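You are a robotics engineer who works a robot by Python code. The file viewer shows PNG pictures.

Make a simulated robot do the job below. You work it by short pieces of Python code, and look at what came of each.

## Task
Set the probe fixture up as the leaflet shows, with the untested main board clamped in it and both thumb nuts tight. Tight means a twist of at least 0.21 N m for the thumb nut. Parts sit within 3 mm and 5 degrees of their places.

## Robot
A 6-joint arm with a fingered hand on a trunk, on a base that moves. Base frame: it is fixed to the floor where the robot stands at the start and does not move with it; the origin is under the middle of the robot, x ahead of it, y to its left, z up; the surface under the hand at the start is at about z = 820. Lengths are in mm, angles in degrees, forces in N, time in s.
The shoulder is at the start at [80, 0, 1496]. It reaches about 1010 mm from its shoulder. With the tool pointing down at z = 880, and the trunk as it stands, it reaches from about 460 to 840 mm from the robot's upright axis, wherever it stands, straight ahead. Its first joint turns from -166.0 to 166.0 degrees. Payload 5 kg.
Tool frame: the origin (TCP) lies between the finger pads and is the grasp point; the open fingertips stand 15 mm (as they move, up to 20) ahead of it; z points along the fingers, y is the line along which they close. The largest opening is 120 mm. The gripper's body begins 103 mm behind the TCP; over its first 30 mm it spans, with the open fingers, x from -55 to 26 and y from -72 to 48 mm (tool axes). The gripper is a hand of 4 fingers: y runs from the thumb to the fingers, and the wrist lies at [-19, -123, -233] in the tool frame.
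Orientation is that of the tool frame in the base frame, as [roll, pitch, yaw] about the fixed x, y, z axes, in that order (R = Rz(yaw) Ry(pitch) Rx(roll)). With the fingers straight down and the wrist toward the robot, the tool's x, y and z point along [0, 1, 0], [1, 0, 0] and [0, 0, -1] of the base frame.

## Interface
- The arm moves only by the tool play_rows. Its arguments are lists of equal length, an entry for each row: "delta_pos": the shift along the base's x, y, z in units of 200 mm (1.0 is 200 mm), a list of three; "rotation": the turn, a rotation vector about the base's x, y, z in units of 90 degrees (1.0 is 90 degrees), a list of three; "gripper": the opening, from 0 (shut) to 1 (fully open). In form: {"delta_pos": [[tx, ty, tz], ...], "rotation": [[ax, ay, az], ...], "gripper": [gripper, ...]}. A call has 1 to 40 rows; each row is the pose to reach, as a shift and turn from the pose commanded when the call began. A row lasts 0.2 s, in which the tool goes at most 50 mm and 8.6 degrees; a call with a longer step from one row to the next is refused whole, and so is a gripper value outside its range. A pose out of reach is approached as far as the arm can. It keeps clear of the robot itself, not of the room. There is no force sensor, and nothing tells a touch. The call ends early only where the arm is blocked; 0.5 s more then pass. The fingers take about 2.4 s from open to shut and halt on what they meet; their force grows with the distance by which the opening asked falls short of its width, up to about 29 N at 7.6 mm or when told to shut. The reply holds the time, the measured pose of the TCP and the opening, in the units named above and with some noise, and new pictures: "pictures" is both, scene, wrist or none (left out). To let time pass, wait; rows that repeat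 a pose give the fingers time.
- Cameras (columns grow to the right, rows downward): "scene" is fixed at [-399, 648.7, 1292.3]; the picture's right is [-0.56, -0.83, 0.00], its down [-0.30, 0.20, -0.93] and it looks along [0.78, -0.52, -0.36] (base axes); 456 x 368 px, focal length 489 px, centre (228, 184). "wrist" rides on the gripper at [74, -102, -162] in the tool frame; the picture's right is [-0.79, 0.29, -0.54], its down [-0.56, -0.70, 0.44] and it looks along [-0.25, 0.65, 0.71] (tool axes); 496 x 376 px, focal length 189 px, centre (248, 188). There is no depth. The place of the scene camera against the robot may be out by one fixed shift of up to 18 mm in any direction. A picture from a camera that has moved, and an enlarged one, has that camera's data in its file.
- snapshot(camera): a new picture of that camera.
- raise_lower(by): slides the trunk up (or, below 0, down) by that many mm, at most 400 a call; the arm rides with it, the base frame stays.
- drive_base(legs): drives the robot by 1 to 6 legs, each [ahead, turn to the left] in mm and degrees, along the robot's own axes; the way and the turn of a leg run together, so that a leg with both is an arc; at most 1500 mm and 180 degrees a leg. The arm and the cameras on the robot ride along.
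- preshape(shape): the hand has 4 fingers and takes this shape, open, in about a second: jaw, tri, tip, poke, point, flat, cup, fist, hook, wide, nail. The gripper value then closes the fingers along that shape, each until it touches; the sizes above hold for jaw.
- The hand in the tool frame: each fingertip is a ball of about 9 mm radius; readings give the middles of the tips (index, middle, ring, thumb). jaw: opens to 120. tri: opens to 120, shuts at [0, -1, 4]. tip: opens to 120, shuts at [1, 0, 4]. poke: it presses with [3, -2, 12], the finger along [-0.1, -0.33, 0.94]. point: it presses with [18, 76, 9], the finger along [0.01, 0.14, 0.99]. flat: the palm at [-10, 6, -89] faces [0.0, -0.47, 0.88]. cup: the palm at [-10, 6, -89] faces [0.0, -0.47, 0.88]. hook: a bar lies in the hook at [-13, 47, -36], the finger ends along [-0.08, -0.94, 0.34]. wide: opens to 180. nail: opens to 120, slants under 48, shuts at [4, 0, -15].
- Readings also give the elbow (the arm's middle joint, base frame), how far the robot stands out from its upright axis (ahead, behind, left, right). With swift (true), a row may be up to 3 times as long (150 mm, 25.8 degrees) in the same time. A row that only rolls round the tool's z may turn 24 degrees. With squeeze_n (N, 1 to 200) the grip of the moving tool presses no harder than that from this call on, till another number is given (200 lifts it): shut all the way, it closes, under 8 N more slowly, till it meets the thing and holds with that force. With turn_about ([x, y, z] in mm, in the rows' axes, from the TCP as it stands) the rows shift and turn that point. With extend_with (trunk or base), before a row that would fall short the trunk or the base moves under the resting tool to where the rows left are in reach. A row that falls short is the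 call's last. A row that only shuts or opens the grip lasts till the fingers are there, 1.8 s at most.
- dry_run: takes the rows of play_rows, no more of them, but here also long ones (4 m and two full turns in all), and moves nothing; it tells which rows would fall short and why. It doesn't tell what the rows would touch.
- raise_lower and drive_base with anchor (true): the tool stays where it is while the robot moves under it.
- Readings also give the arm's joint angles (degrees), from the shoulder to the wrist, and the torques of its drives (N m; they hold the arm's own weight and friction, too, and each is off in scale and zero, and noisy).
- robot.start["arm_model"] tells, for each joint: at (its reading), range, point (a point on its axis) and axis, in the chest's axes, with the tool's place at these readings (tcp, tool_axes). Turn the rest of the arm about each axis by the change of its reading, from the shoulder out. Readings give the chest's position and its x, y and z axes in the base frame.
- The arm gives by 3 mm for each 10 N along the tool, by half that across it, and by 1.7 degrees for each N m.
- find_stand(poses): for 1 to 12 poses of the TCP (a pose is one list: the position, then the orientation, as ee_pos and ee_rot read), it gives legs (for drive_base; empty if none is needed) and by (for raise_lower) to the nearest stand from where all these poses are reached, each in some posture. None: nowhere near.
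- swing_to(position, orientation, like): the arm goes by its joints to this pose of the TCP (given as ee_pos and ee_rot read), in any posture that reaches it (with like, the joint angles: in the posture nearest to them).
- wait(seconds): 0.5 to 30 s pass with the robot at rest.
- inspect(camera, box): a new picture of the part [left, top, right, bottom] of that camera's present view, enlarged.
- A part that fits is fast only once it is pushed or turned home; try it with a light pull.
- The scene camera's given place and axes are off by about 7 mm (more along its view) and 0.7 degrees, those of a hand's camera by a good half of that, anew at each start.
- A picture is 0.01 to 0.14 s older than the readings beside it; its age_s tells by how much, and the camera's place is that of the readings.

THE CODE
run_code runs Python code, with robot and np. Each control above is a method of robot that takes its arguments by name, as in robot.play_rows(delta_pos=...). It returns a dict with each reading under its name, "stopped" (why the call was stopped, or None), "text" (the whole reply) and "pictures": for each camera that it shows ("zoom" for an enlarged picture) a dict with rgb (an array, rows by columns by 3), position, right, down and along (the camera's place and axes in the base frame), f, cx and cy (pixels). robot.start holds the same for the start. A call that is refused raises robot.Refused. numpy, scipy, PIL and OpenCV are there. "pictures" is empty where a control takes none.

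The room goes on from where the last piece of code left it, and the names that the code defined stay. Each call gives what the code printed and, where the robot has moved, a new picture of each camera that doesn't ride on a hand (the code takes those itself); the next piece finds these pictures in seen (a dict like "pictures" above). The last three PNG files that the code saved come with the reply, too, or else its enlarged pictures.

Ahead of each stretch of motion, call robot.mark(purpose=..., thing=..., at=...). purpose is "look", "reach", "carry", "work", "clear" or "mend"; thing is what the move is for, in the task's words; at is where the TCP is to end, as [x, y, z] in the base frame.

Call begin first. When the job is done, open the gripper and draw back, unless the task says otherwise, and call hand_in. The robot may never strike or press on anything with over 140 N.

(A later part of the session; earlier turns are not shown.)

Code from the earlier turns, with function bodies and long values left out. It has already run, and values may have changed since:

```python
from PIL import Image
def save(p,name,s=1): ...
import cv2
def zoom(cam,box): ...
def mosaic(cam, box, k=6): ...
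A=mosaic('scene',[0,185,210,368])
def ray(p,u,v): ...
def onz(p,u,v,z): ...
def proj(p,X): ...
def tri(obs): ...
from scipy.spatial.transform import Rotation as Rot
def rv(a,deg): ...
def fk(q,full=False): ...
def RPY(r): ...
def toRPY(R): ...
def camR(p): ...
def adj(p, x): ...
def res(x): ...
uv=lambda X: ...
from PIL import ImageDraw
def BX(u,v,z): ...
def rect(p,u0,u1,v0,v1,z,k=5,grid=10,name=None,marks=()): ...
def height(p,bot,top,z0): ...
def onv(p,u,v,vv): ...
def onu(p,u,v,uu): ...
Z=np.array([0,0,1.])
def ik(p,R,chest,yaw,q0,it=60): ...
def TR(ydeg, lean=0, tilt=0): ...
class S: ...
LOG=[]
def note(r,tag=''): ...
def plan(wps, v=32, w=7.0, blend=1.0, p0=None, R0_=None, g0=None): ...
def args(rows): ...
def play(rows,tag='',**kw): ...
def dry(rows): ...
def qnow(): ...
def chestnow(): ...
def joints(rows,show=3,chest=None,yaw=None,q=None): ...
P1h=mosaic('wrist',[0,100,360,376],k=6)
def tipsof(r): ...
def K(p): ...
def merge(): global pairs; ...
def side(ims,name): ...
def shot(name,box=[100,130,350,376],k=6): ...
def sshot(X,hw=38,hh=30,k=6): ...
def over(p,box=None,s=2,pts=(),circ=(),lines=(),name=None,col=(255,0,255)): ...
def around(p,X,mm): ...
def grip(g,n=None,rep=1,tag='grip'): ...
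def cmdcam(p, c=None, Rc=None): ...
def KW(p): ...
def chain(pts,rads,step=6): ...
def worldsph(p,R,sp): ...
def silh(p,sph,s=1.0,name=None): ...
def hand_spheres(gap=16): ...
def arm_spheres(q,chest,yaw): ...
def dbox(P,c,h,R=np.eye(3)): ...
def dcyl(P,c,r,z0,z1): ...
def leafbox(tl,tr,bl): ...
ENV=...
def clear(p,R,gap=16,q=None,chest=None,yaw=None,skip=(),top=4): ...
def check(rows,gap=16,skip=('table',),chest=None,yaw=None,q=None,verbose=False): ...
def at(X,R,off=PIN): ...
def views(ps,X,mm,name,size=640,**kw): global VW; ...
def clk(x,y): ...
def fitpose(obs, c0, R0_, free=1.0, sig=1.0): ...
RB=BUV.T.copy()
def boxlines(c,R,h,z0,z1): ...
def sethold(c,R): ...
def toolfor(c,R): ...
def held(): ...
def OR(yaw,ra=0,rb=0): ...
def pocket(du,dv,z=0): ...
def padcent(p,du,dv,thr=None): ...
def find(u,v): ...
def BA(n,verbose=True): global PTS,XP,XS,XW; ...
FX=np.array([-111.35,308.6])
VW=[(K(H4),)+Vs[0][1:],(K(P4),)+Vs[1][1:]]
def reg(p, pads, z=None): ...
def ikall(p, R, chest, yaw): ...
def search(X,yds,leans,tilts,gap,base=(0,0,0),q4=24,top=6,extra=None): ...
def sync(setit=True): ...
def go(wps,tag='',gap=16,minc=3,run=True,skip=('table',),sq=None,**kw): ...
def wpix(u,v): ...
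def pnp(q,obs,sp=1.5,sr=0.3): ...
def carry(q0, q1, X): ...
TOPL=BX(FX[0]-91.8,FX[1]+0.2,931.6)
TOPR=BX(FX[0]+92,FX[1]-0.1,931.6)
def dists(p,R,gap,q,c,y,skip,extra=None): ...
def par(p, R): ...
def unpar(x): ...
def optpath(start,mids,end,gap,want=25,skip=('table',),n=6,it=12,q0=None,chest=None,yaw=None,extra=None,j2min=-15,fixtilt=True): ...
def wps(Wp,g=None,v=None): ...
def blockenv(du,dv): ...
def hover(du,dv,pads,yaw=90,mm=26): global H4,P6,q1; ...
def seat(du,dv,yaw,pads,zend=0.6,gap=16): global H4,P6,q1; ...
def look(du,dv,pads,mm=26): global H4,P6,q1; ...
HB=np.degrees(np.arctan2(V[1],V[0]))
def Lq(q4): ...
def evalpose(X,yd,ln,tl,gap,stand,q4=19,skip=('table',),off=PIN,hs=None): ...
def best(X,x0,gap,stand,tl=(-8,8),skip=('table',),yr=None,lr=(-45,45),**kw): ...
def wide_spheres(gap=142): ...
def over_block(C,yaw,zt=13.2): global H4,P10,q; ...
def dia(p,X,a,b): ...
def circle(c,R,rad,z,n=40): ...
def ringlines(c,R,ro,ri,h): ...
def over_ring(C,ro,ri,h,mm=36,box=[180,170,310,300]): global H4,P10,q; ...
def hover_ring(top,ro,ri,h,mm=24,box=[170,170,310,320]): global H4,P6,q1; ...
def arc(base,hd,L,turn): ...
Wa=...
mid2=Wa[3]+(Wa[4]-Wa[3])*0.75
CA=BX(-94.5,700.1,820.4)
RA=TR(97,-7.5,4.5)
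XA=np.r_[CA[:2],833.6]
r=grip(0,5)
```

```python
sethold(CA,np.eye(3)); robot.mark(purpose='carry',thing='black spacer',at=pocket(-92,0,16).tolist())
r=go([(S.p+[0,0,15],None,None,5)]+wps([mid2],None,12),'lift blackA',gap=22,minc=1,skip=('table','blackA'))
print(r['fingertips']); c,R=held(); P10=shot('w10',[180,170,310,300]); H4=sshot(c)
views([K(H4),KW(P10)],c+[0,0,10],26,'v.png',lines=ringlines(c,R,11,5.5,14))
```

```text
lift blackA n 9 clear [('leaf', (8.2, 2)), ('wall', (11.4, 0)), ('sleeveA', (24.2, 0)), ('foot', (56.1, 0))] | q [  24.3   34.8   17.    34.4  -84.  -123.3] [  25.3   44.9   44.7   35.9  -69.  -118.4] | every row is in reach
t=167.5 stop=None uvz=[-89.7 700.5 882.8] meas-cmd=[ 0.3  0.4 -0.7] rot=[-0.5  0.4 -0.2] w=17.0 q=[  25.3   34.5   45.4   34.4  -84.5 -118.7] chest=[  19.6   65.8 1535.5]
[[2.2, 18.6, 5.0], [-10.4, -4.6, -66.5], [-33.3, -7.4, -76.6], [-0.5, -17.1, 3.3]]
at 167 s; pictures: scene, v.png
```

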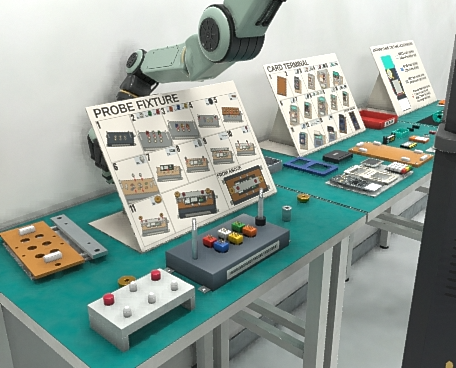

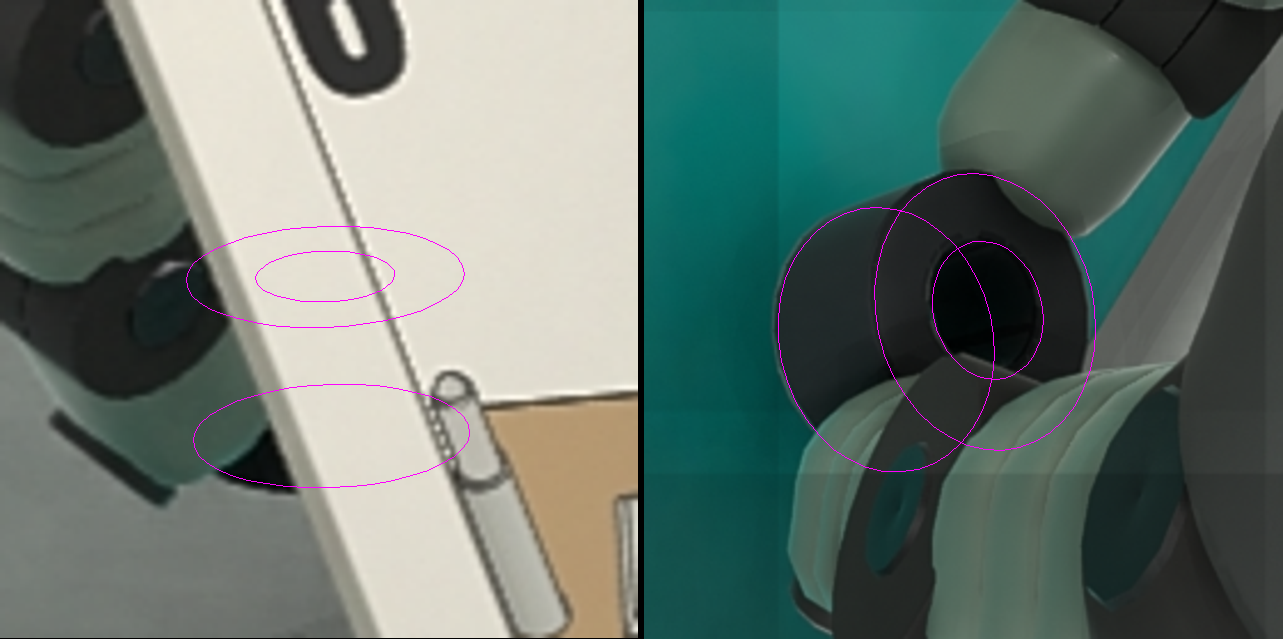

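```python
PLC=BX(-350.5,589.4,838.5); PLY=np.degrees(np.arctan2(589.4-498.14,-350.5+364.06)); print(PLY)
def rectR(p,c,yaw,a,b,z,k=5,grid=10):
    R=OR(yaw); xs=np.arange(-a,a,1/k)+.5/k; ys=np.arange(b[1],b[0],-1/k)-.5/k; xx,yy=np.meshgrid(xs,ys)
    X=np.r_[c[:2],z]+xx[...,None]*R[:,0]+yy[...,None]*R[:,1]; px=proj(p,X).astype(np.float32)-.5
    I=Image.fromarray(cv2.remap(np.asarray(p['rgb']),px[...,0],px[...,1],cv2.INTER_CUBIC)); d=ImageDraw.Draw(I)
    for x in np.arange(np.ceil(-a/grid)*grid,a,grid):
        d.text(((x+a)*k+2,2),str(int(x)),fill=(255,255,0))
        for y_ in np.arange(np.ceil(b[0]/grid)*grid,b[1],grid): d.ellipse([(x+a)*k-1,(b[1]-y_)*k-1,(x+a)*k+1,(b[1]-y_)*k+1],fill=(255,0,255))
    for y_ in np.arange(np.ceil(b[0]/grid)*grid,b[1],grid): d.text((2,(b[1]-y_)*k-5),str(int(y_)),fill=(255,255,0))
    return I
rectR(K(P1h),PLC,PLY,120,(-105,55),838.5,k=6).save('r.png')
rectR(K(A),PLC,PLY,120,(-105,55),838.5,k=6).save('r2.png')
print('plate thick',height(K(A),(215,565),(213,547),832.5),'bar',height(K(A),(560,446),(558,422),832.5))
c,y=chestnow(); bs=np.array([c[0],c[1],0])
for Ld,tn in [(-90,-10),(-110,-12),(-130,-15)]:
    b,h=arc(bs,y,Ld,tn); print(Ld,uv(b),h-HB)
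    for yd in (75,90):
      for zz in (7,-40):
        Rr=TR(yd,-7.5,4.5); print('  ring',yd,ikall(at(TOPL+[0,0,zz+13],Rr),Rr,b+[0,0,1535.],h))
    for ln in (10,20):
        Rr=TR(PLY-180,ln,0); print('  plate',ln,[(z,ikall(at(PLC-[0,0,3],Rr),Rr,b+[0,0,z],h)) for z in (1330,1380)])
```

```text
81.54845867936025
plate thick 5.936801061707911 bar 8.405381802269858
-90 [-42.6 -53.4   0. ] 5.516679959958667
  ring 75 [ -7.3 -17.5 124.6  25.2 -85.  -61.7]
  ring 75 [ -7.3 -18.3 117.2  25.7 -77.7 -65.2]
  ring 90 [ -4.7 -13.9 121.7  30.7 -93.6 -76.1]
  ring 90 [ -4.7 -14.7 114.5  30.7 -86.6 -80.2]
  plate 10 [(1330, array([ -34.1,   49.6,   41.8,  -33. , -112. ,  134.4])), (1380, array([ -34.1,   53.2,   25.9,  -31. , -101.6,  141.2]))]
  plate 20 [(1330, array([ -36.7,   43.5,   51.2,  -39.3, -110.7,  138.3])), (1380, array([ -36.7,   45. ,   39.9,  -37.5, -103. ,  144.7]))]
-110 [-40.9 -73.3   0. ] 3.516679959958667
  ring 75 [ -9.3 -14.5 122.3  25.2 -85.6 -61.4]
  ring 75 [ -9.3 -15.4 115.   25.7 -78.3 -64.9]
  ring 90 [ -6.9 -10.9 119.2  30.6 -93.9 -75.7]
  ring 90 [ -6.9 -11.9 112.1  30.6 -86.9 -79.8]
  plate 10 [(1330, array([ -35.4,   55.9,   29.1,  -32.1, -106.1,  137.4])), (1380, None)]
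  plate 20 [(1330, array([ -37.8,   47.8,   42.9,  -38.6, -107. ,  140.3])), (1380, array([-37.8,  51.6,  26.8, -37. , -97.3, 148. ]))]
-130 [-41.  -93.3   0. ] 0.5166799599586671
  ring 75 [-12.2 -11.6 119.8  25.2 -86.1 -61.2]
  ring 75 [-12.2 -12.5 112.6  25.6 -78.8 -64.7]
  ring 90 [-10.   -8.  116.6  30.6 -94.1 -75.5]
  ring 90 [-10.   -9.  109.5  30.6 -87.2 -79.6]
  plate 10 [(1330, None), (1380, None)]
  plate 20 [(1330, array([ -40. ,   53.6,   31.3,  -37.9, -101.9,  143.3])), (1380, None)]
at 167 s; pictures: r.png, r2.png
```

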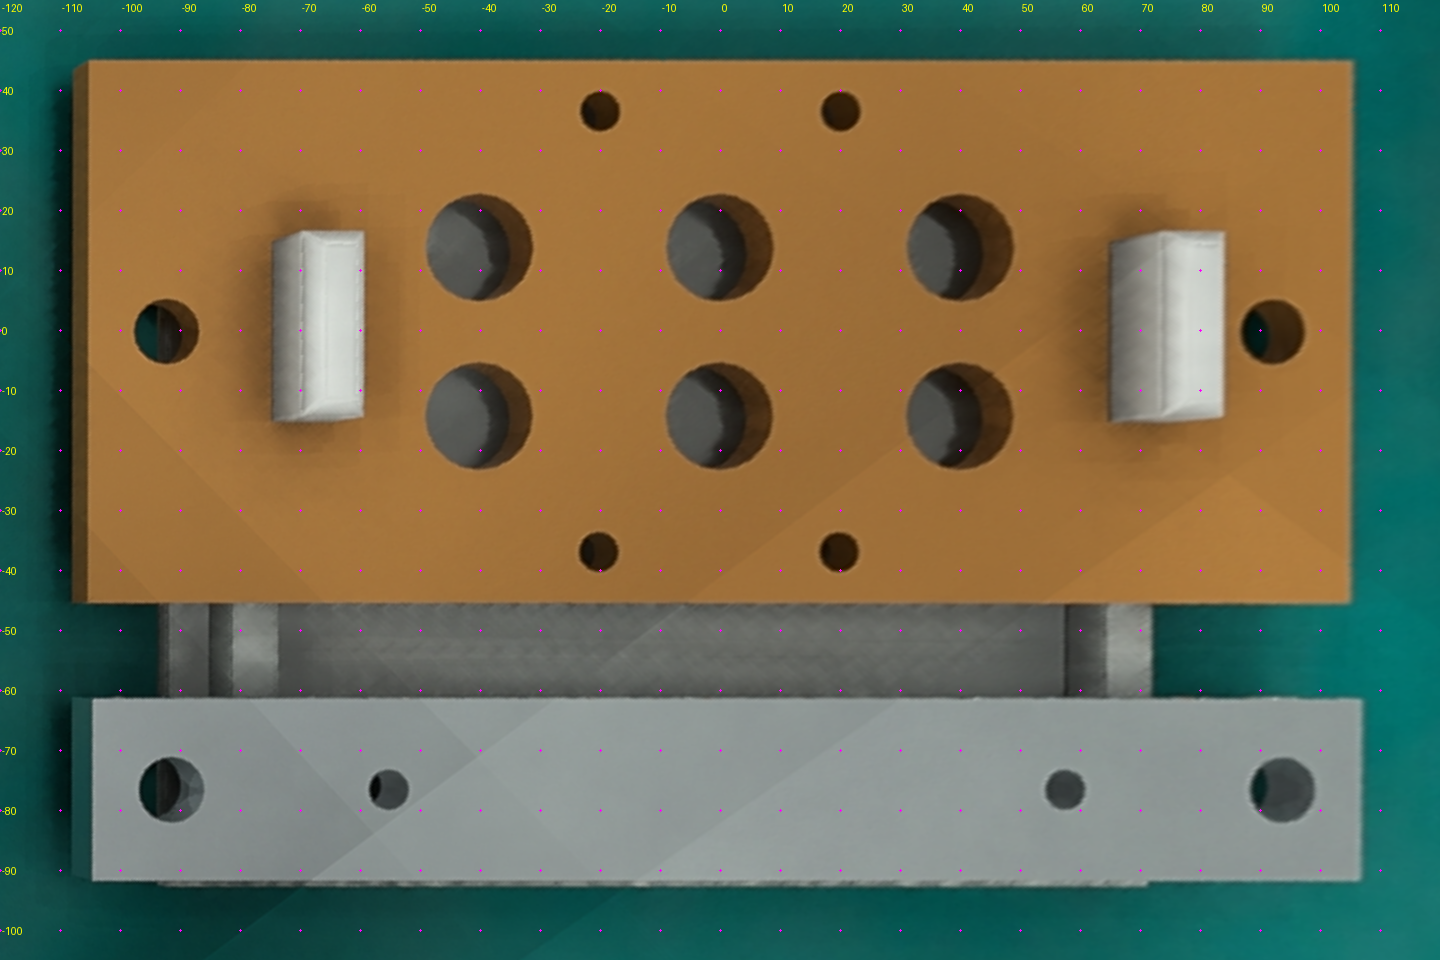

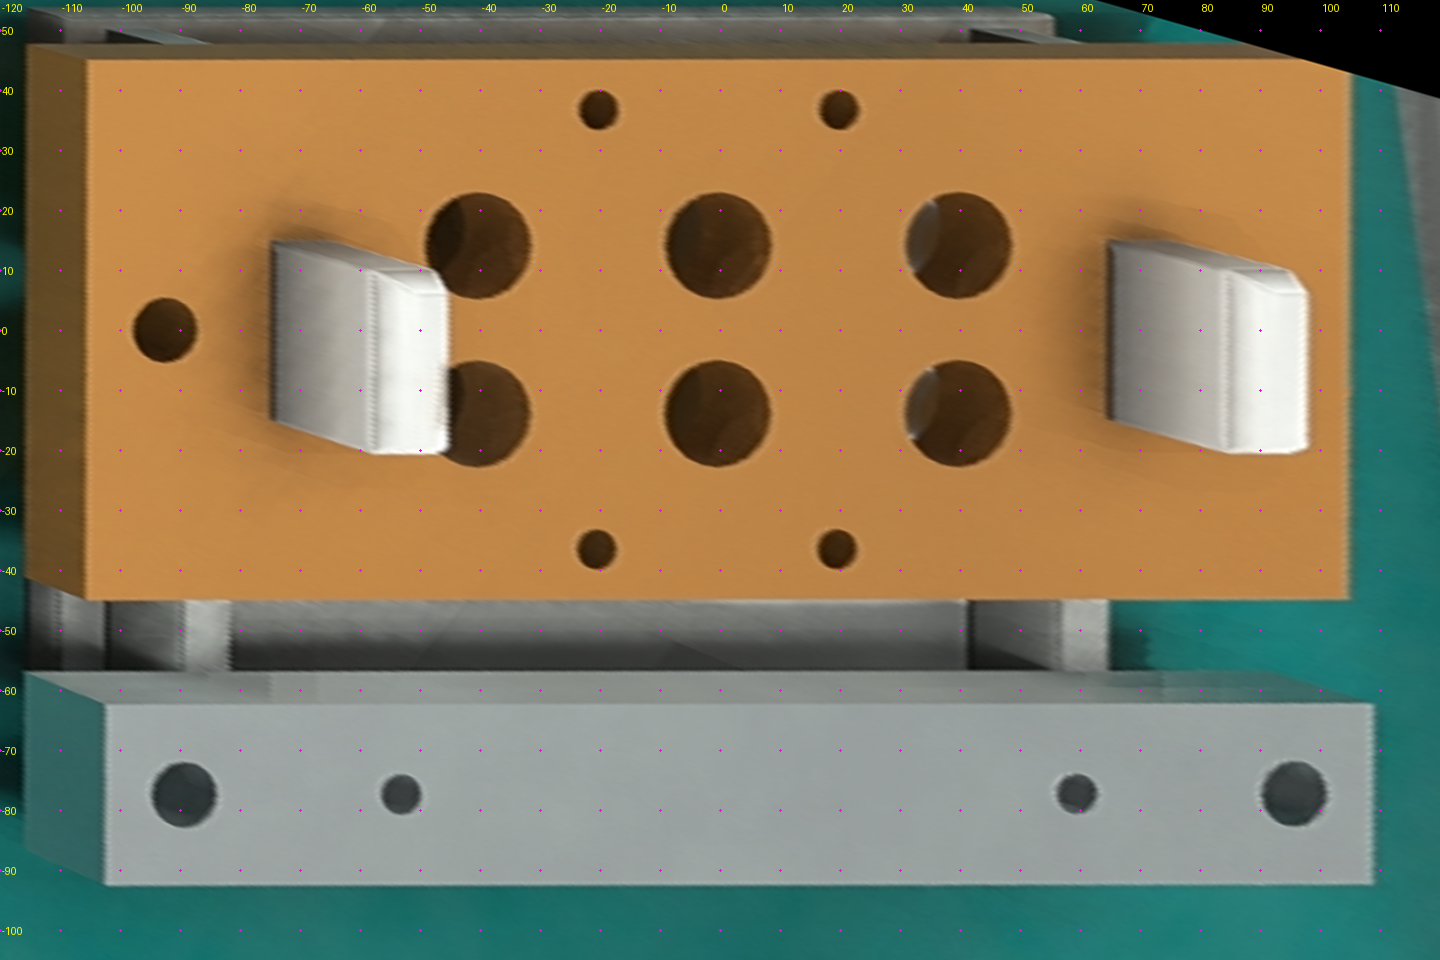

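```python
import inspect as _ins
a=robot.snapshot(camera='scene')['pictures']['scene']; b=robot.snapshot(camera='wrist')['pictures']['wrist']
save(a,'s.png',2); save(b,'w.png',2)
```

```text
at 167 s; pictures: s.png, w.png
```

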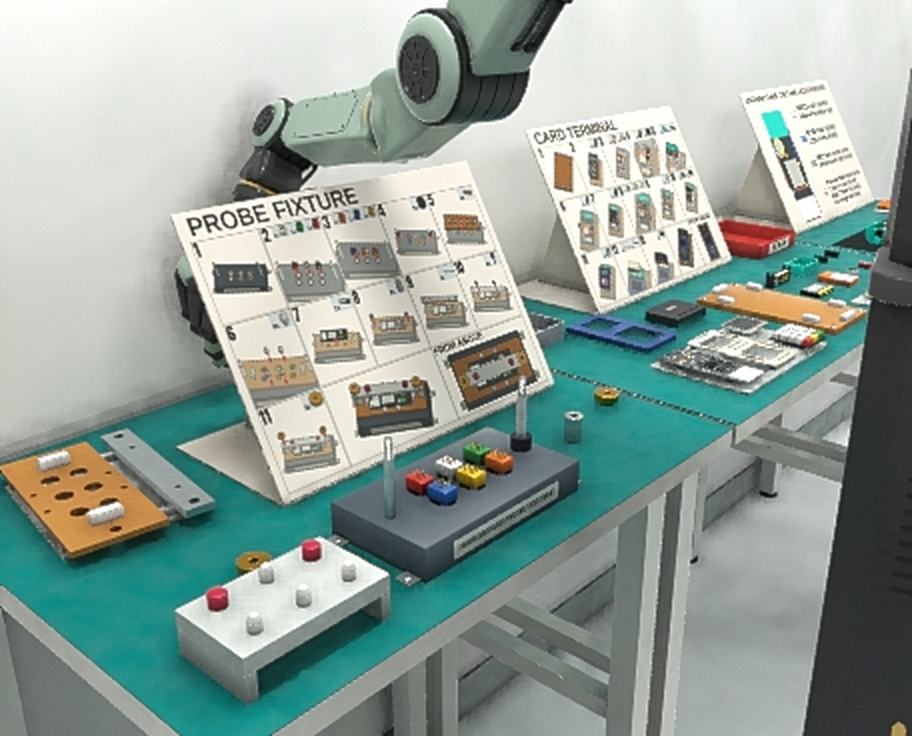

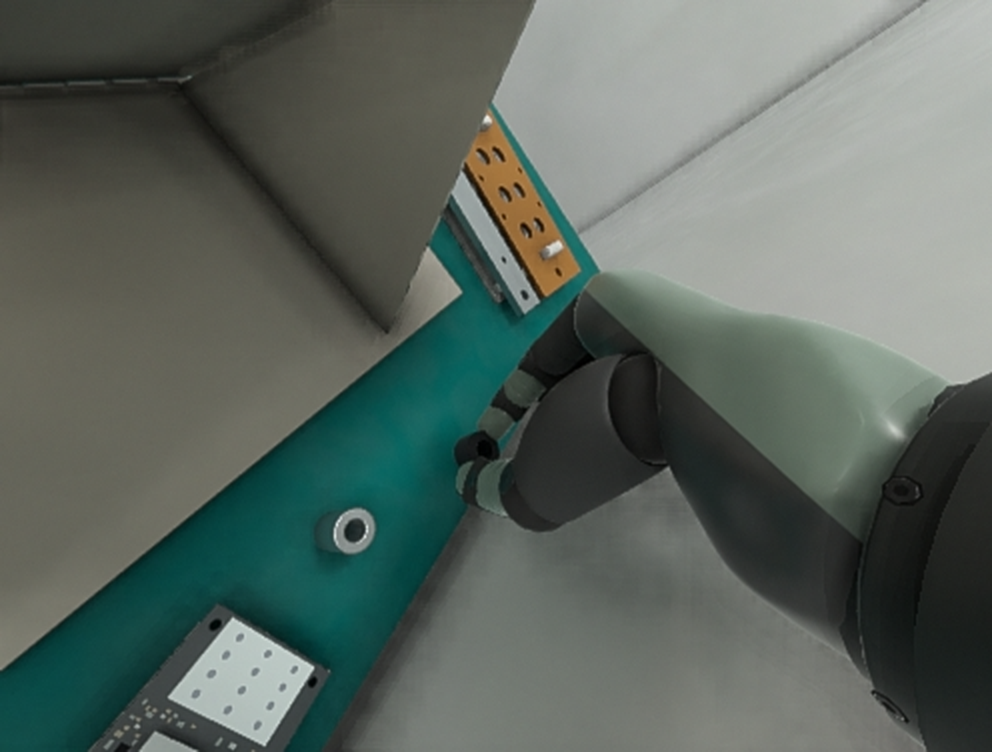

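```python
ENV.pop('blackA',None)
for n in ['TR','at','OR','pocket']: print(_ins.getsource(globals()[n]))
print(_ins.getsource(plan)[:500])
print(par(S.p,S.R),qnow(),chestnow())
ex=[Wa[3],Wa[2],Wa[1],[-95,555,1140,48,-14,-14]]
go(wps(ex,0,28),'exit',gap=22,run=False)
c,y=chestnow(); b2,h2=arc(np.array([c[0],c[1],0]),y,-100,-11); print(uv(b2),h2-HB)
```

```text
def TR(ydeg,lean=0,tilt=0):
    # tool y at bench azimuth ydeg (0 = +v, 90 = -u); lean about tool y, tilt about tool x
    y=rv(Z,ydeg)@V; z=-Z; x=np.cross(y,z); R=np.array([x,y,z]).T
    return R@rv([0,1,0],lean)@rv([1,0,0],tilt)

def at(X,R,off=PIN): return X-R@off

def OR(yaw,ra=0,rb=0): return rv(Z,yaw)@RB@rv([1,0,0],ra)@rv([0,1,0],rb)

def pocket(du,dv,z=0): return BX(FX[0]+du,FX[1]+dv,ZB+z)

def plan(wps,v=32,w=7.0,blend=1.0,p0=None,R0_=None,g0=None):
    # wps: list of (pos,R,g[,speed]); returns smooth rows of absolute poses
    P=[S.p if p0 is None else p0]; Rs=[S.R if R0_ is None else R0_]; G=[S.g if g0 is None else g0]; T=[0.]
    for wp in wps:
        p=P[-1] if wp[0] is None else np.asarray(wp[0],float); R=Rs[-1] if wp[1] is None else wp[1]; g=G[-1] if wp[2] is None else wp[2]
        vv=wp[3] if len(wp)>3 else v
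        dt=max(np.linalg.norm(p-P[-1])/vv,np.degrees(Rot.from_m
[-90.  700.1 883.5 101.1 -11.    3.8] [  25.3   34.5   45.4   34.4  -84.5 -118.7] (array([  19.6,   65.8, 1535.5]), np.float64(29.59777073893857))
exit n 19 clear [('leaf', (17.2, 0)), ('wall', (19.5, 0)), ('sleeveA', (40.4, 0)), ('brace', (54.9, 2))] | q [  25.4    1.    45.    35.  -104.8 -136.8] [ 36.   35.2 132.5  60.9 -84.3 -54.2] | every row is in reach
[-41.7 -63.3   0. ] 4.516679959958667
at 167 s; pictures: scene
```

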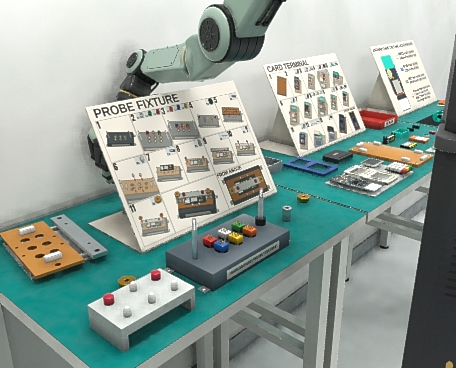

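```python
robot.mark(purpose='carry',thing='black spacer',at=unpar(ex[-1])[0].tolist())
r=go(wps(ex,0,28),'exit',gap=22)
# simulate the drive and the way to the left post
c,y=chestnow(); b2,h2=arc(np.array([c[0],c[1],0]),y,-100,-11); c2=b2+[0,0,c[2]]
Rz_=rv(Z,h2-y); p2=c2+Rz_@(S.p-c); R2=Rz_@S.R; print(par(p2,R2))
print(uv(TOPL),uv(TOPR))
```

```text
exit n 19 clear [('leaf', (17.2, 0)), ('wall', (19.5, 0)), ('sleeveA', (40.4, 0)), ('brace', (54.9, 2))] | q [  25.4    1.    45.    35.  -104.8 -136.8] [ 36.   35.2 132.5  60.9 -84.3 -54.2] | every row is in reach
t=171.5 stop=None uvz=[ -94.4  554.3 1139.5] meas-cmd=[ 0.6 -0.7 -0.5] rot=[-0.1  0.4  0. ] w=17.0 q=[ 33.2   1.  132.6  40.4 -95.4 -53.9] chest=[  19.7   65.9 1535.5]
[  22.2  454.  1140.    37.   -14.   -14. ]
[-203.2  308.8  931.6] [-19.3 308.5 931.6]
at 171 s; pictures: scene
```

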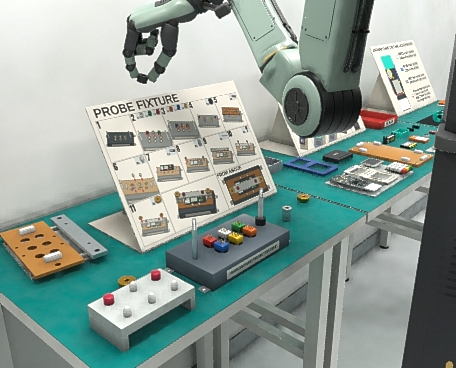

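```python
def simdrive(legs,gap=22):
    c,y=chestnow(); b=np.array([c[0],c[1],0]); h=y; q=qnow(); w=(99,)
    for L,t in legs:
        for f in np.linspace(0,1,8):
            bb,hh=arc(b,h,L*f,t*f); cc=bb+[0,0,c[2]]; Rz_=rv(Z,hh-y)
            cl=clear(cc+Rz_@(S.p-c),Rz_@S.R,gap,q,cc,hh,skip=('table',),top=1)[0]
            legs_=[np.hypot(uv(bb)[0]-uu,uv(bb)[1]-270) for uu in (-440,-400,175,215,253,293,1035,1075)]
            if cl[1]<w[0]: w=(cl[1],cl[0],round(f,2))
        b,h=bb,hh
    print('end stand',uv(b),round(h-HB,1),'worst',w,'leg dist',round(min(legs_)))
    return cc+Rz_@(S.p-c),Rz_@S.R,cc,hh
p2,R2,c2,h2=simdrive([[-100,-11]])
def ringtool(cbot,yd):
    # tool pose for which the held ring stands level with its bottom centre at cbot
    Rt=TR(yd,-7.5,4.5); n=Rt@S.hR[:,2]; ax=np.cross(n,Z); Rt=Rot.from_rotvec(ax).as_matrix()@Rt
    return cbot-Rt@S.hc,Rt
for yd in (60,70,80,90,100):
    ph,Rh=ringtool(TOPL+[0,0,6],yd); pd,_=ringtool(TOPL+[0,0,-34],yd)
    print(yd,par(ph,Rh),ikall(ph,Rh,c2,h2),ikall(pd,Rh,c2,h2),clear(pd,Rh,22,ikall(pd,Rh,c2,h2),c2,h2,skip=('table',),top=3))
```

```text
end stand [-41.8 -63.2   0. ] 4.5 worst (47.0, 'leaf', np.float64(0.0)) leg dist 397
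60 [-203.1  309.5  954.9   60.    -7.5    4.5] [-12.6 -19.  125.5  17.  -77.7 -44.4] [-12.6 -19.7 119.2  17.5 -71.1 -46.6] [('postL', 3.2), ('blue', 36.5), ('red', 41.3)]
70 [-203.2  309.5  954.9   70.    -7.5    4.5] [ -9.5 -17.1 124.1  22.8 -82.5 -56.2] [ -9.5 -17.9 117.9  23.3 -76.1 -59. ] [('postL', 3.2), ('blue', 35.4), ('red', 38.5)]
80 [-203.3  309.5  954.9   80.    -7.5    4.5] [ -7.3 -14.9 122.4  27.3 -87.9 -66.7] [ -7.3 -15.7 116.2  27.6 -81.8 -69.9] [('postL', 3.1), ('blue', 35.0), ('red', 36.5)]
90 [-203.5  309.5  954.9   90.    -7.5    4.5] [ -5.8 -12.4 120.3  30.6 -93.6 -76. ] [ -5.8 -13.3 114.2  30.6 -87.6 -79.5] [('postL', 3.1), ('red', 35.3), ('blue', 35.6)]
100 [-203.6  309.4  954.9  100.    -7.5    4.5] [ -5.1  -9.9 118.1  33.  -99.2 -84.5] [ -5.1 -10.7 112.   32.6 -93.4 -88.2] [('postL', 3.0), ('red', 35.0), ('blue', 37.2)]
at 171 s; pictures: none, as the robot has not moved
```

```python
ph,Rh=ringtool(TOPL+[0,0,7],88)
robot.mark(purpose='carry',thing='black spacer',at=ph.tolist())
r=robot.drive_base(legs=[[-100,-11]]); S.p,S.R=p2,R2; note(r,'drive'); sync(); print(chestnow(),uv(chestnow()[0]))
w=[(BX(-120,360,1060),TR(70,-9,-3),0,40),(ph+[0,0,30],Rh,0,30),(ph,Rh,0,15)]
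go(w,'toL',gap=22,run=False)
```

```text
t=173.1 stop=None uvz=[  22.9  453.  1141.6] meas-cmd=[ 0.7 -0.9  1.6] rot=[0.1 0.3 0.1] w=17.0 q=[ 33.3   1.1 132.6  40.6 -95.5 -54. ] chest=[ -71.7   24.8 1535.5]
cmd est [  23.1  453.9 1139.7] vs S [0.85, -0.05, -0.3] [-0.43, 0.82, 0.01] vs meas [ 0.2  0.9 -1.9] [-0.5  0.5 -0.1] rms 1.17
(array([ -71.7,   24.8, 1535.5]), np.float64(18.530982264955387)) [ -41.5  -63.5 1535.5]
toL n 14 clear [('postL', (12.2, 13)), ('blue', (72.5, 13)), ('red', (72.5, 13)), ('rack', (83.7, 13))] | q [  -6.2  -12.9  120.9   30.  -103.2  -74. ] [ 32.7   1.5 133.2  40.7 -92.6 -53.8] | every row is in reach
at 173 s; pictures: scene
```

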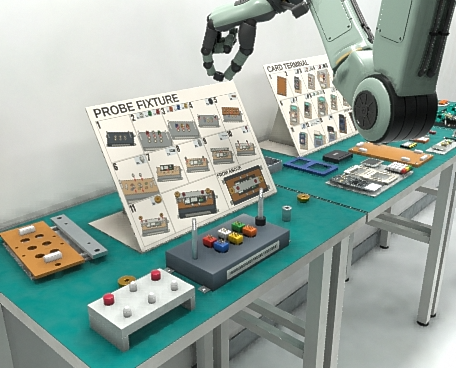

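```python
def rode(p,R,c0,y0):
    c1,y1=chestnow(); Rz_=rv(Z,y1-y0); return c1+Rz_@(p-c0),Rz_@R
print([ (l[0]) for l in LOG[-3:]])
pe,Re=LOG[-2][1],LOG[-2][2]; l=LOG[-2][3]; ax=np.array(l['chest axes'])[0]
S.p,S.R=rode(pe,Re,np.array(l['chest position']),np.degrees(np.arctan2(ax[1],ax[0]))); print(par(S.p,S.R))
r=go(w,'toL',gap=22)
c,R=hover_ring(TOPL,11,5.2,14)
```

```text
['lift blackA', 'exit', 'drive']
[  23.1  453.6 1140.    36.9  -14.   -14. ]
toL n 14 clear [('postL', (12.2, 13)), ('blue', (72.5, 13)), ('red', (72.5, 13)), ('rack', (83.7, 13))] | q [  -6.2  -12.9  120.9   30.  -103.1  -74. ] [ 33.    0.9 133.3  41.1 -92.6 -54.4] | every row is in reach
t=176.3 stop=None uvz=[-203.9  311.1  957.3] meas-cmd=[-0.5  1.6  1.4] rot=[-0.4  0.2  0.1] w=17.0 q=[ -6.5 -12.7 120.9  29.9 -92.9 -73.6] chest=[ -68.9   24.1 1535.4]
at 176 s; pictures: scene, v.png
```

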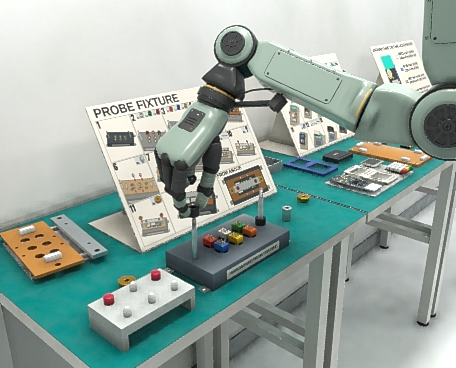

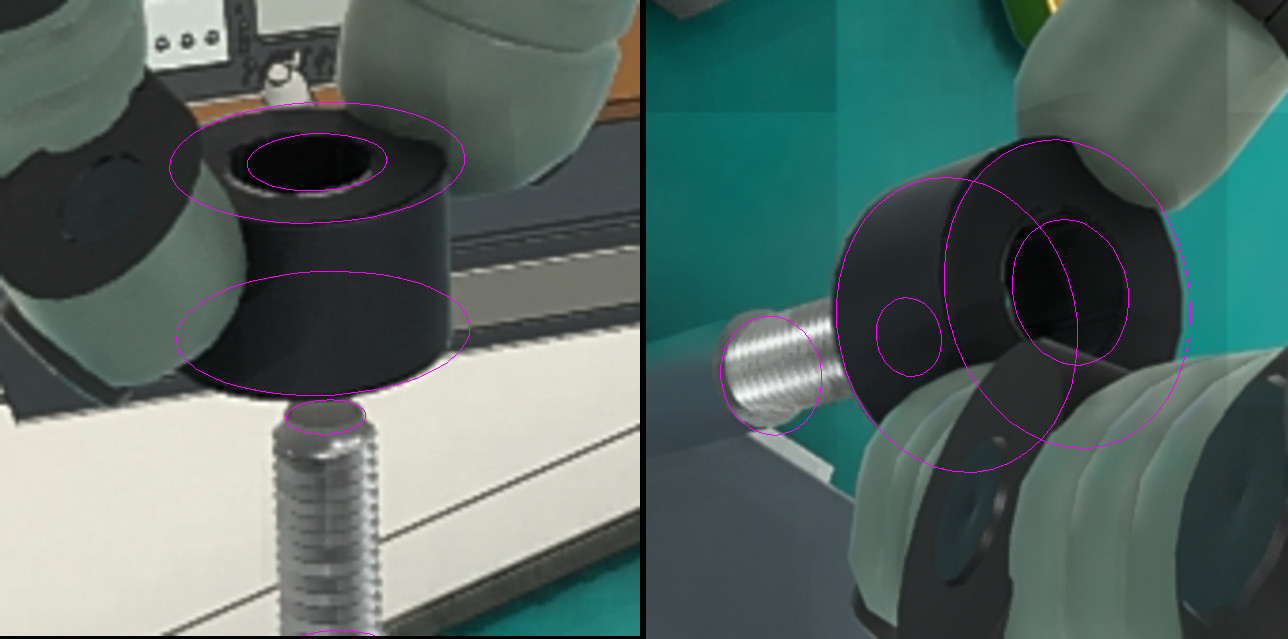

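```python
def ringfix(top,h,sc_ring,w_ring,sc_top,w_sh):
    # ring's top-hole centre and post marks clicked in the two views -> where the ring is against the post
    pS,pW=VW[0][0],VW[1][0]
    def shift(p,X,px):
        o,d=ray(p,*clk(*px)[1:]); Y=o+d*((X-o)@d); q=dict(p); q['position']=np.array(p['position'])+(X-Y); return q,uv(X-Y)
    a,da=shift(pS,top,sc_top); b,db=shift(pW,top+[0,0,-20.3],w_sh)
    X,res=tri([(a,)+tuple(clk(*sc_ring)[1:]),(b,)+tuple(clk(*w_ring)[1:])])
    c,R=held(); print('cam shifts',da,db,'ring top vs model',uv(X-(c+R[:,2]*h)),res); return X-(c+R[:,2]*h)
d=ringfix(TOPL,14,(302,166),(1061,293),(326,414),(768,369))
```

```text
cam shifts [-0.1 -0.1 -0.2] [0.3 0.5 0.1] ring top vs model [-0.1  1.  -1.1] [0.5, 0.5]
at 176 s; pictures: none, as the robot has not moved
```

```python
S.hc=S.hc+S.R.T@d
pa,Ra=toolfor(TOPL+[0,0,2],S.R@S.hR); pb,_=toolfor(TOPL+[0,0,-33],S.R@S.hR)
robot.mark(purpose='carry',thing='black spacer',at=pb.tolist())
r=go([(pa,Ra,0,8),(pb,Ra,0,9)],'onL',gap=22,minc=1,blend=0.5)
c,R=held(); H4=sshot(c); P6=shot('w',[170,170,310,320]); views([K(H4),KW(P6)],c+[0,0,8],30,'v.png',lines=ringlines(c,R,11,5.2,14))
```

```text
onL n 6 clear [('postL', (3.0, 2)), ('blue', (36.9, 5)), ('red', (37.3, 5)), ('base', (47.5, 5))] | q [ -6.6 -14.1 115.3  29.9 -92.  -77.1] [ -6.5 -13.3 120.9  30.  -86.5 -73.9] | every row is in reach
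t=177.8 stop=None uvz=[-203.8  310.1  917.6] meas-cmd=[-0.5  1.6  0.6] rot=[-0.4  0.2  0.1] w=17.0 q=[ -6.5 -13.8 115.2  29.9 -87.1 -77. ] chest=[ -68.9   24.1 1535.4]
at 178 s; pictures: scene, v.png
```

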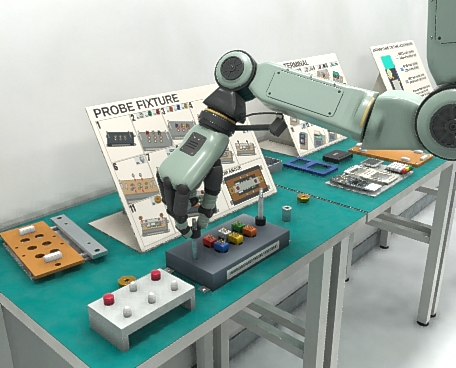

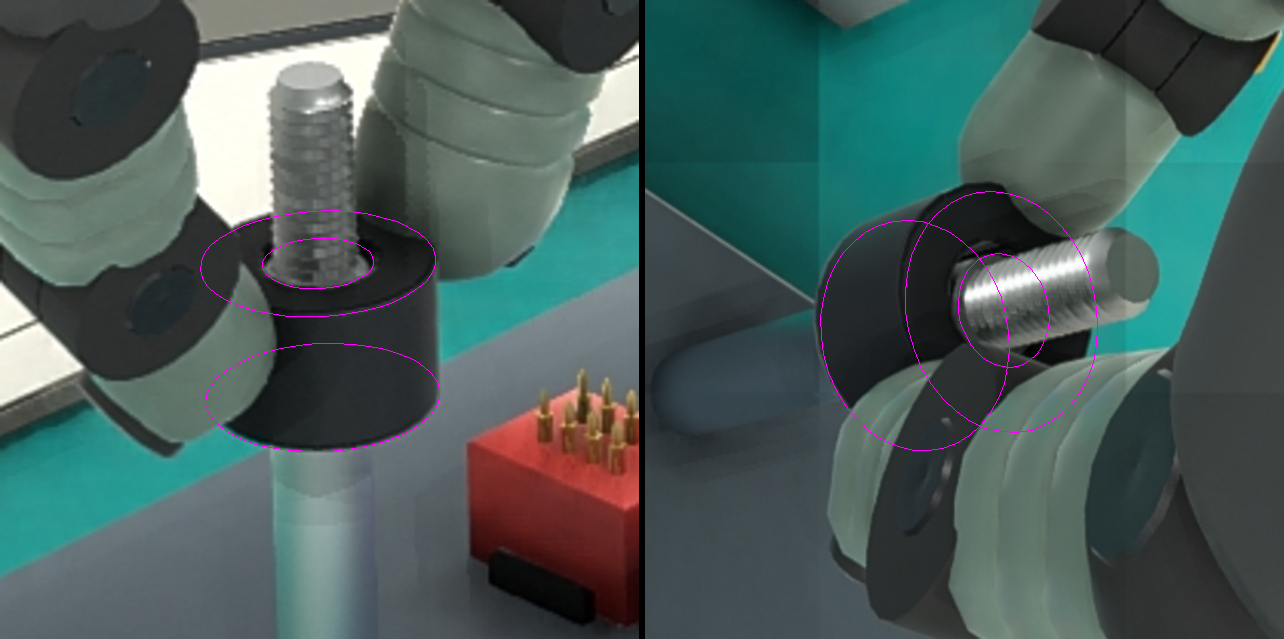

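```python
print(PLC,PLY)
PX=BX(-350.5,589.2,836.0)
c,y=chestnow(); st=(uv(c)[0],uv(c)[1],y-HB)
for yd in (PLY,PLY-180):
    for ln in (-40,-30,-20,-10,0,10,20,30):
        for q4 in (19,50,80):
            e=evalpose(PX,yd,ln,0,112,st,q4=q4,skip=('table','plate'))
            print(round(yd),ln,q4,round(e[0],1),e[1],None if e[2] is None else round(e[2]),e[3])
```

```text
[486.4 483.4 838.5] 81.54845867936025
82 -40 19 45.8 [-21.4  17.1  53.5  32.6 -22.6 -94.4] 1558 [(45.8, 'leaf'), (58.9, 'foot'), (72.9, 'base')]
82 -40 50 45.8 [-21.4  17.1  53.5  32.6 -22.6 -94.4] 1558 [(45.8, 'leaf'), (58.9, 'foot'), (72.9, 'base')]
82 -40 80 45.8 [-21.5  12.1  80.   18.  -42.2 -77.3] 1447 [(45.8, 'leaf'), (58.9, 'foot'), (59.4, 'postL')]
82 -30 19 32.5 [-19.1  21.   51.2  33.1 -33.2 -89.9] 1558 [(32.5, 'leaf'), (59.0, 'foot'), (66.6, 'brace')]
82 -30 50 32.5 [-19.1  21.   51.2  33.1 -33.2 -89.9] 1558 [(32.5, 'leaf'), (59.0, 'foot'), (66.6, 'brace')]
82 -30 80 32.5 [-19.1  16.4  80.   21.4 -54.8 -74. ] 1431 [(32.5, 'leaf'), (59.0, 'foot'), (66.6, 'brace')]
82 -20 19 16.0 [-16.9  26.9  44.2  35.8 -41.4 -88. ] 1558 [(16.0, 'leaf'), (56.8, 'brace'), (59.0, 'foot')]
82 -20 50 15.5 [-16.9  25.3  50.   33.3 -44.9 -84.6] 1541 [(15.5, 'leaf'), (57.0, 'brace'), (59.0, 'foot')]
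82 -20 80 16.0 [-16.9  21.8  80.   24.6 -68.2 -69.3] 1398 [(16.0, 'leaf'), (56.8, 'brace'), (59.0, 'foot')]
82 -10 19 -14.3 [-14.8  36.4  28.2  41.  -45.5 -90.2] 1558 [(-14.3, 'leaf'), (49.5, 'brace'), (59.1, 'foot')]
82 -10 50 -14.4 [-14.8  29.8  50.   33.7 -57.6 -78.4] 1505 [(-14.4, 'leaf'), (49.5, 'brace'), (59.1, 'foot')]
82 -10 80 -8.8 [-14.8  28.6  80.   28.2 -82.5 -62.8] 1340 [(-8.8, 'leaf'), (45.7, 'brace'), (50.7, 'postL')]
82 0 19 -12.8 [-13.   44.6  19.   42.1 -53.8 -86.9] 1522 [(-12.8, 'leaf'), (42.3, 'brace'), (59.2, 'foot')]
82 0 50 -12.9 [-13.   35.   50.   35.  -70.7 -71.8] 1452 [(-12.9, 'leaf'), (33.3, 'brace'), (59.2, 'foot')]
82 0 80 -14.6 [-13.   38.3  80.   33.2 -98.5 -53.2] 1241 [(-14.6, 'leaf'), (5.0, 'postL'), (16.1, 'yellow')]
82 10 19 -15.8 [-11.4  49.6  18.9  41.4 -66.4 -78.8] 1460 [(-15.8, 'leaf'), (34.8, 'brace'), (59.4, 'foot')]
82 10 50 -15.6 [-11.4  41.1  50.   37.5 -84.  -64.1] 1379 [(-15.6, 'leaf'), (18.3, 'brace'), (59.4, 'foot')]
82 10 80 -37.1 None None None
82 20 19 -14.3 [-10.   55.3  18.9  42.3 -79.2 -70.5] 1381 [(-14.3, 'leaf'), (21.5, 'brace'), (49.4, 'wall')]
82 20 50 -16.3 [-10.   48.7  50.   41.8 -97.5 -54.2] 1278 [(-16.3, 'leaf'), (3.8, 'brace'), (43.7, 'wall')]
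82 20 80 -72.8 None None None
82 30 19 -15.5 [ -8.9  61.8  18.9  45.  -92.  -61. ] 1282 [(-15.5, 'leaf'), (6.7, 'brace'), (13.1, 'wall')]
82 30 50 -106.0 None None None
82 30 80 -106.0 None None None
-98 -40 19 -229.6 None None None
-98 -40 50 -229.6 None None None
-98 -40 80 -229.6 None None None
-98 -30 19 -201.6 None None None
-98 -30 50 -201.6 None None None
-98 -30 80 -201.6 None None None
-98 -20 19 -171.8 None None None
-98 -20 50 -171.8 None None None
-98 -20 80 -171.8 None None None
-98 -10 19 16.5 [ -30.3   72.7   19.8  -24.3 -123.2  122. ] 1180 [(29.7, 'wall'), (64.1, 'foot'), (89.2, 'leaf')]
-98 -10 50 -141.6 None None None
-98 -10 80 -141.6 None None None
-98 0 19 58.8 [ -32.6   62.8   19.8  -26.5 -108.9  132.7] 1306 [(58.8, 'wall'), (64.1, 'foot'), (87.0, 'leaf')]
-98 0 50 -111.9 None None None
-98 0 80 -111.9 None None None
-98 10 19 64.1 [-35.   56.9  19.8 -30.9 -99.4 142.4] 1372 [(64.1, 'foot'), (86.7, 'leaf'), (90.2, 'wall')]
-98 10 50 46.9 [ -35.    51.7   50.2  -36.  -120.5  127.7] 1256 [(57.4, 'postL'), (64.1, 'foot'), (86.7, 'leaf')]
-98 10 80 -84.0 None None None
-98 20 19 64.2 [-37.6  52.5  19.8 -36.5 -92.7 152.2] 1409 [(64.2, 'foot'), (87.2, 'leaf'), (122.9, 'wall')]
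-98 20 50 63.1 [ -37.6   45.3   50.2  -39.5 -111.1  137.7] 1317 [(64.2, 'foot'), (83.5, 'postL'), (87.2, 'leaf')]
-98 20 80 -58.5 None None None
-98 30 19 64.2 [-40.1  49.1  19.7 -43.  -88.5 162.1] 1427 [(64.2, 'foot'), (86.7, 'leaf'), (118.7, 'nut1')]
-98 30 50 64.2 [ -40.1   40.9   50.2  -44.7 -104.6  146.7] 1346 [(64.2, 'foot'), (86.7, 'leaf'), (96.0, 'postL')]
-98 30 80 -36.2 None None None
at 178 s; pictures: none, as the robot has not moved
```

```python
robot.mark(purpose='clear',thing='black spacer',at=(S.p+[0,0,50]).tolist())
r=grip(0.27)
ENV['blackA']=lambda P:dcyl(P,(FX[0]-92,FX[1]),11,854,868.2)
Rp=TR(PLY,-28,0); yv=Rp[:,1]      # yv: from thumb (gap side) to index
PLC0=BX(-350.5,589.0,838.5)
GP=0.82
hov=at(PLC0-yv*(45+7.3)+yv*(GP*60+10)+[0,0,22],Rp)
w=[(S.p+[0,0,52],None,0.27,22),(BX(-290,440,975),TR(85,-18,2),0.6,40),(hov+[0,0,30],Rp,GP,35),(hov,Rp,GP,20)]
robot.mark(purpose='reach',thing='orange plate',at=hov.tolist())
r=go(w,'toPlate',gap=16,minc=2.5)
```

```text
t=179.5 stop=None uvz=[-203.8  310.   917.9] meas-cmd=[-0.5  1.5  0.9] rot=[-0.4  0.2  0.1] w=30.8 q=[ -6.5 -13.8 115.2  29.9 -87.  -77. ] chest=[ -69.    24.1 1535.4]
[[1.4, 26.0, 5.1], [-11.4, -3.1, -58.3], [-33.0, -7.5, -65.3], [-0.2, -25.7, 3.8]]
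toPlate n 17 clear [('postL', (8.1, 0)), ('plate', (10.3, 16)), ('blackA', (35.4, 0)), ('blue', (35.8, 0))] | q [-19.3 -14.1  62.4  23.4 -92.7 -80.6] [ -6.5  19.6 121.7  30.  -43.1 -68.5] | every row is in reach
t=183.2 stop=None uvz=[-356.6  589.7  863.9] meas-cmd=[ 0.9  0.5 -0.7] rot=[-0.3  0.6  0.2] w=100.9 q=[-19.1  19.9  62.1  27.  -43.8 -80.9] chest=[ -68.9   24.2 1535.4]
at 183 s; pictures: scene
```

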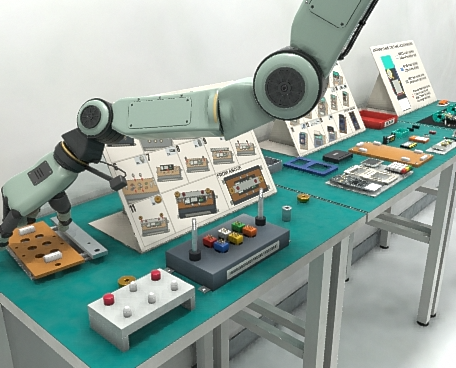

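```python
print(S.last['fingertips'])
T=np.array(S.last['fingertips'])@S.R.T+S.p; print(uv(T[0]),uv(T[3]))
P1=shot('pl1',[60,60,400,376],k=4); q=KW(P1)
H1=sshot(PLC0+[0,0,10],hw=57,hh=45,k=6)
Rpl=rv(Z,PLY-90)@RB   # x across, y along
def platelines(c,R):
    L=boxlines(c,R,(45,105),-6,0)
    for s in (-1,1):
        L.append(circle(c+R@np.array([0,92*s,0]),R,5.4,0))
        for t in (-1,1): L.append(circle(c+R@np.array([36.7*t,20*s,0]),R,3.3,0))
    return L
BARC=BX(-275.3,578,840.4)
def barlines(c,R):
    L=boxlines(c,R,(15,105),-8,0)
    for s in (-1,1): L+=[circle(c+R@np.array([0,92*s,0]),R,5.4,0),circle(c+R@np.array([0,56*s,0]),R,3.3,0)]
    return L
ln=platelines(PLC0,Rpl)+barlines(BARC,Rpl)
over(q,s=1,lines=ln,circ=[(T[0],9),(T[3],10)],name='a.png'); over(K(H1),s=2,lines=ln,circ=[(T[0],9),(T[3],10)],name='b.png')
```

```text
[[0.1, 58.1, 5.2], [-11.9, -3.9, -55.5], [-33.6, -7.8, -65.7], [0.3, -58.8, 4.8]]
[-414.6  600.1  860. ] [-299.   582.5  860.2]
at 183 s; pictures: a.png, b.png
```

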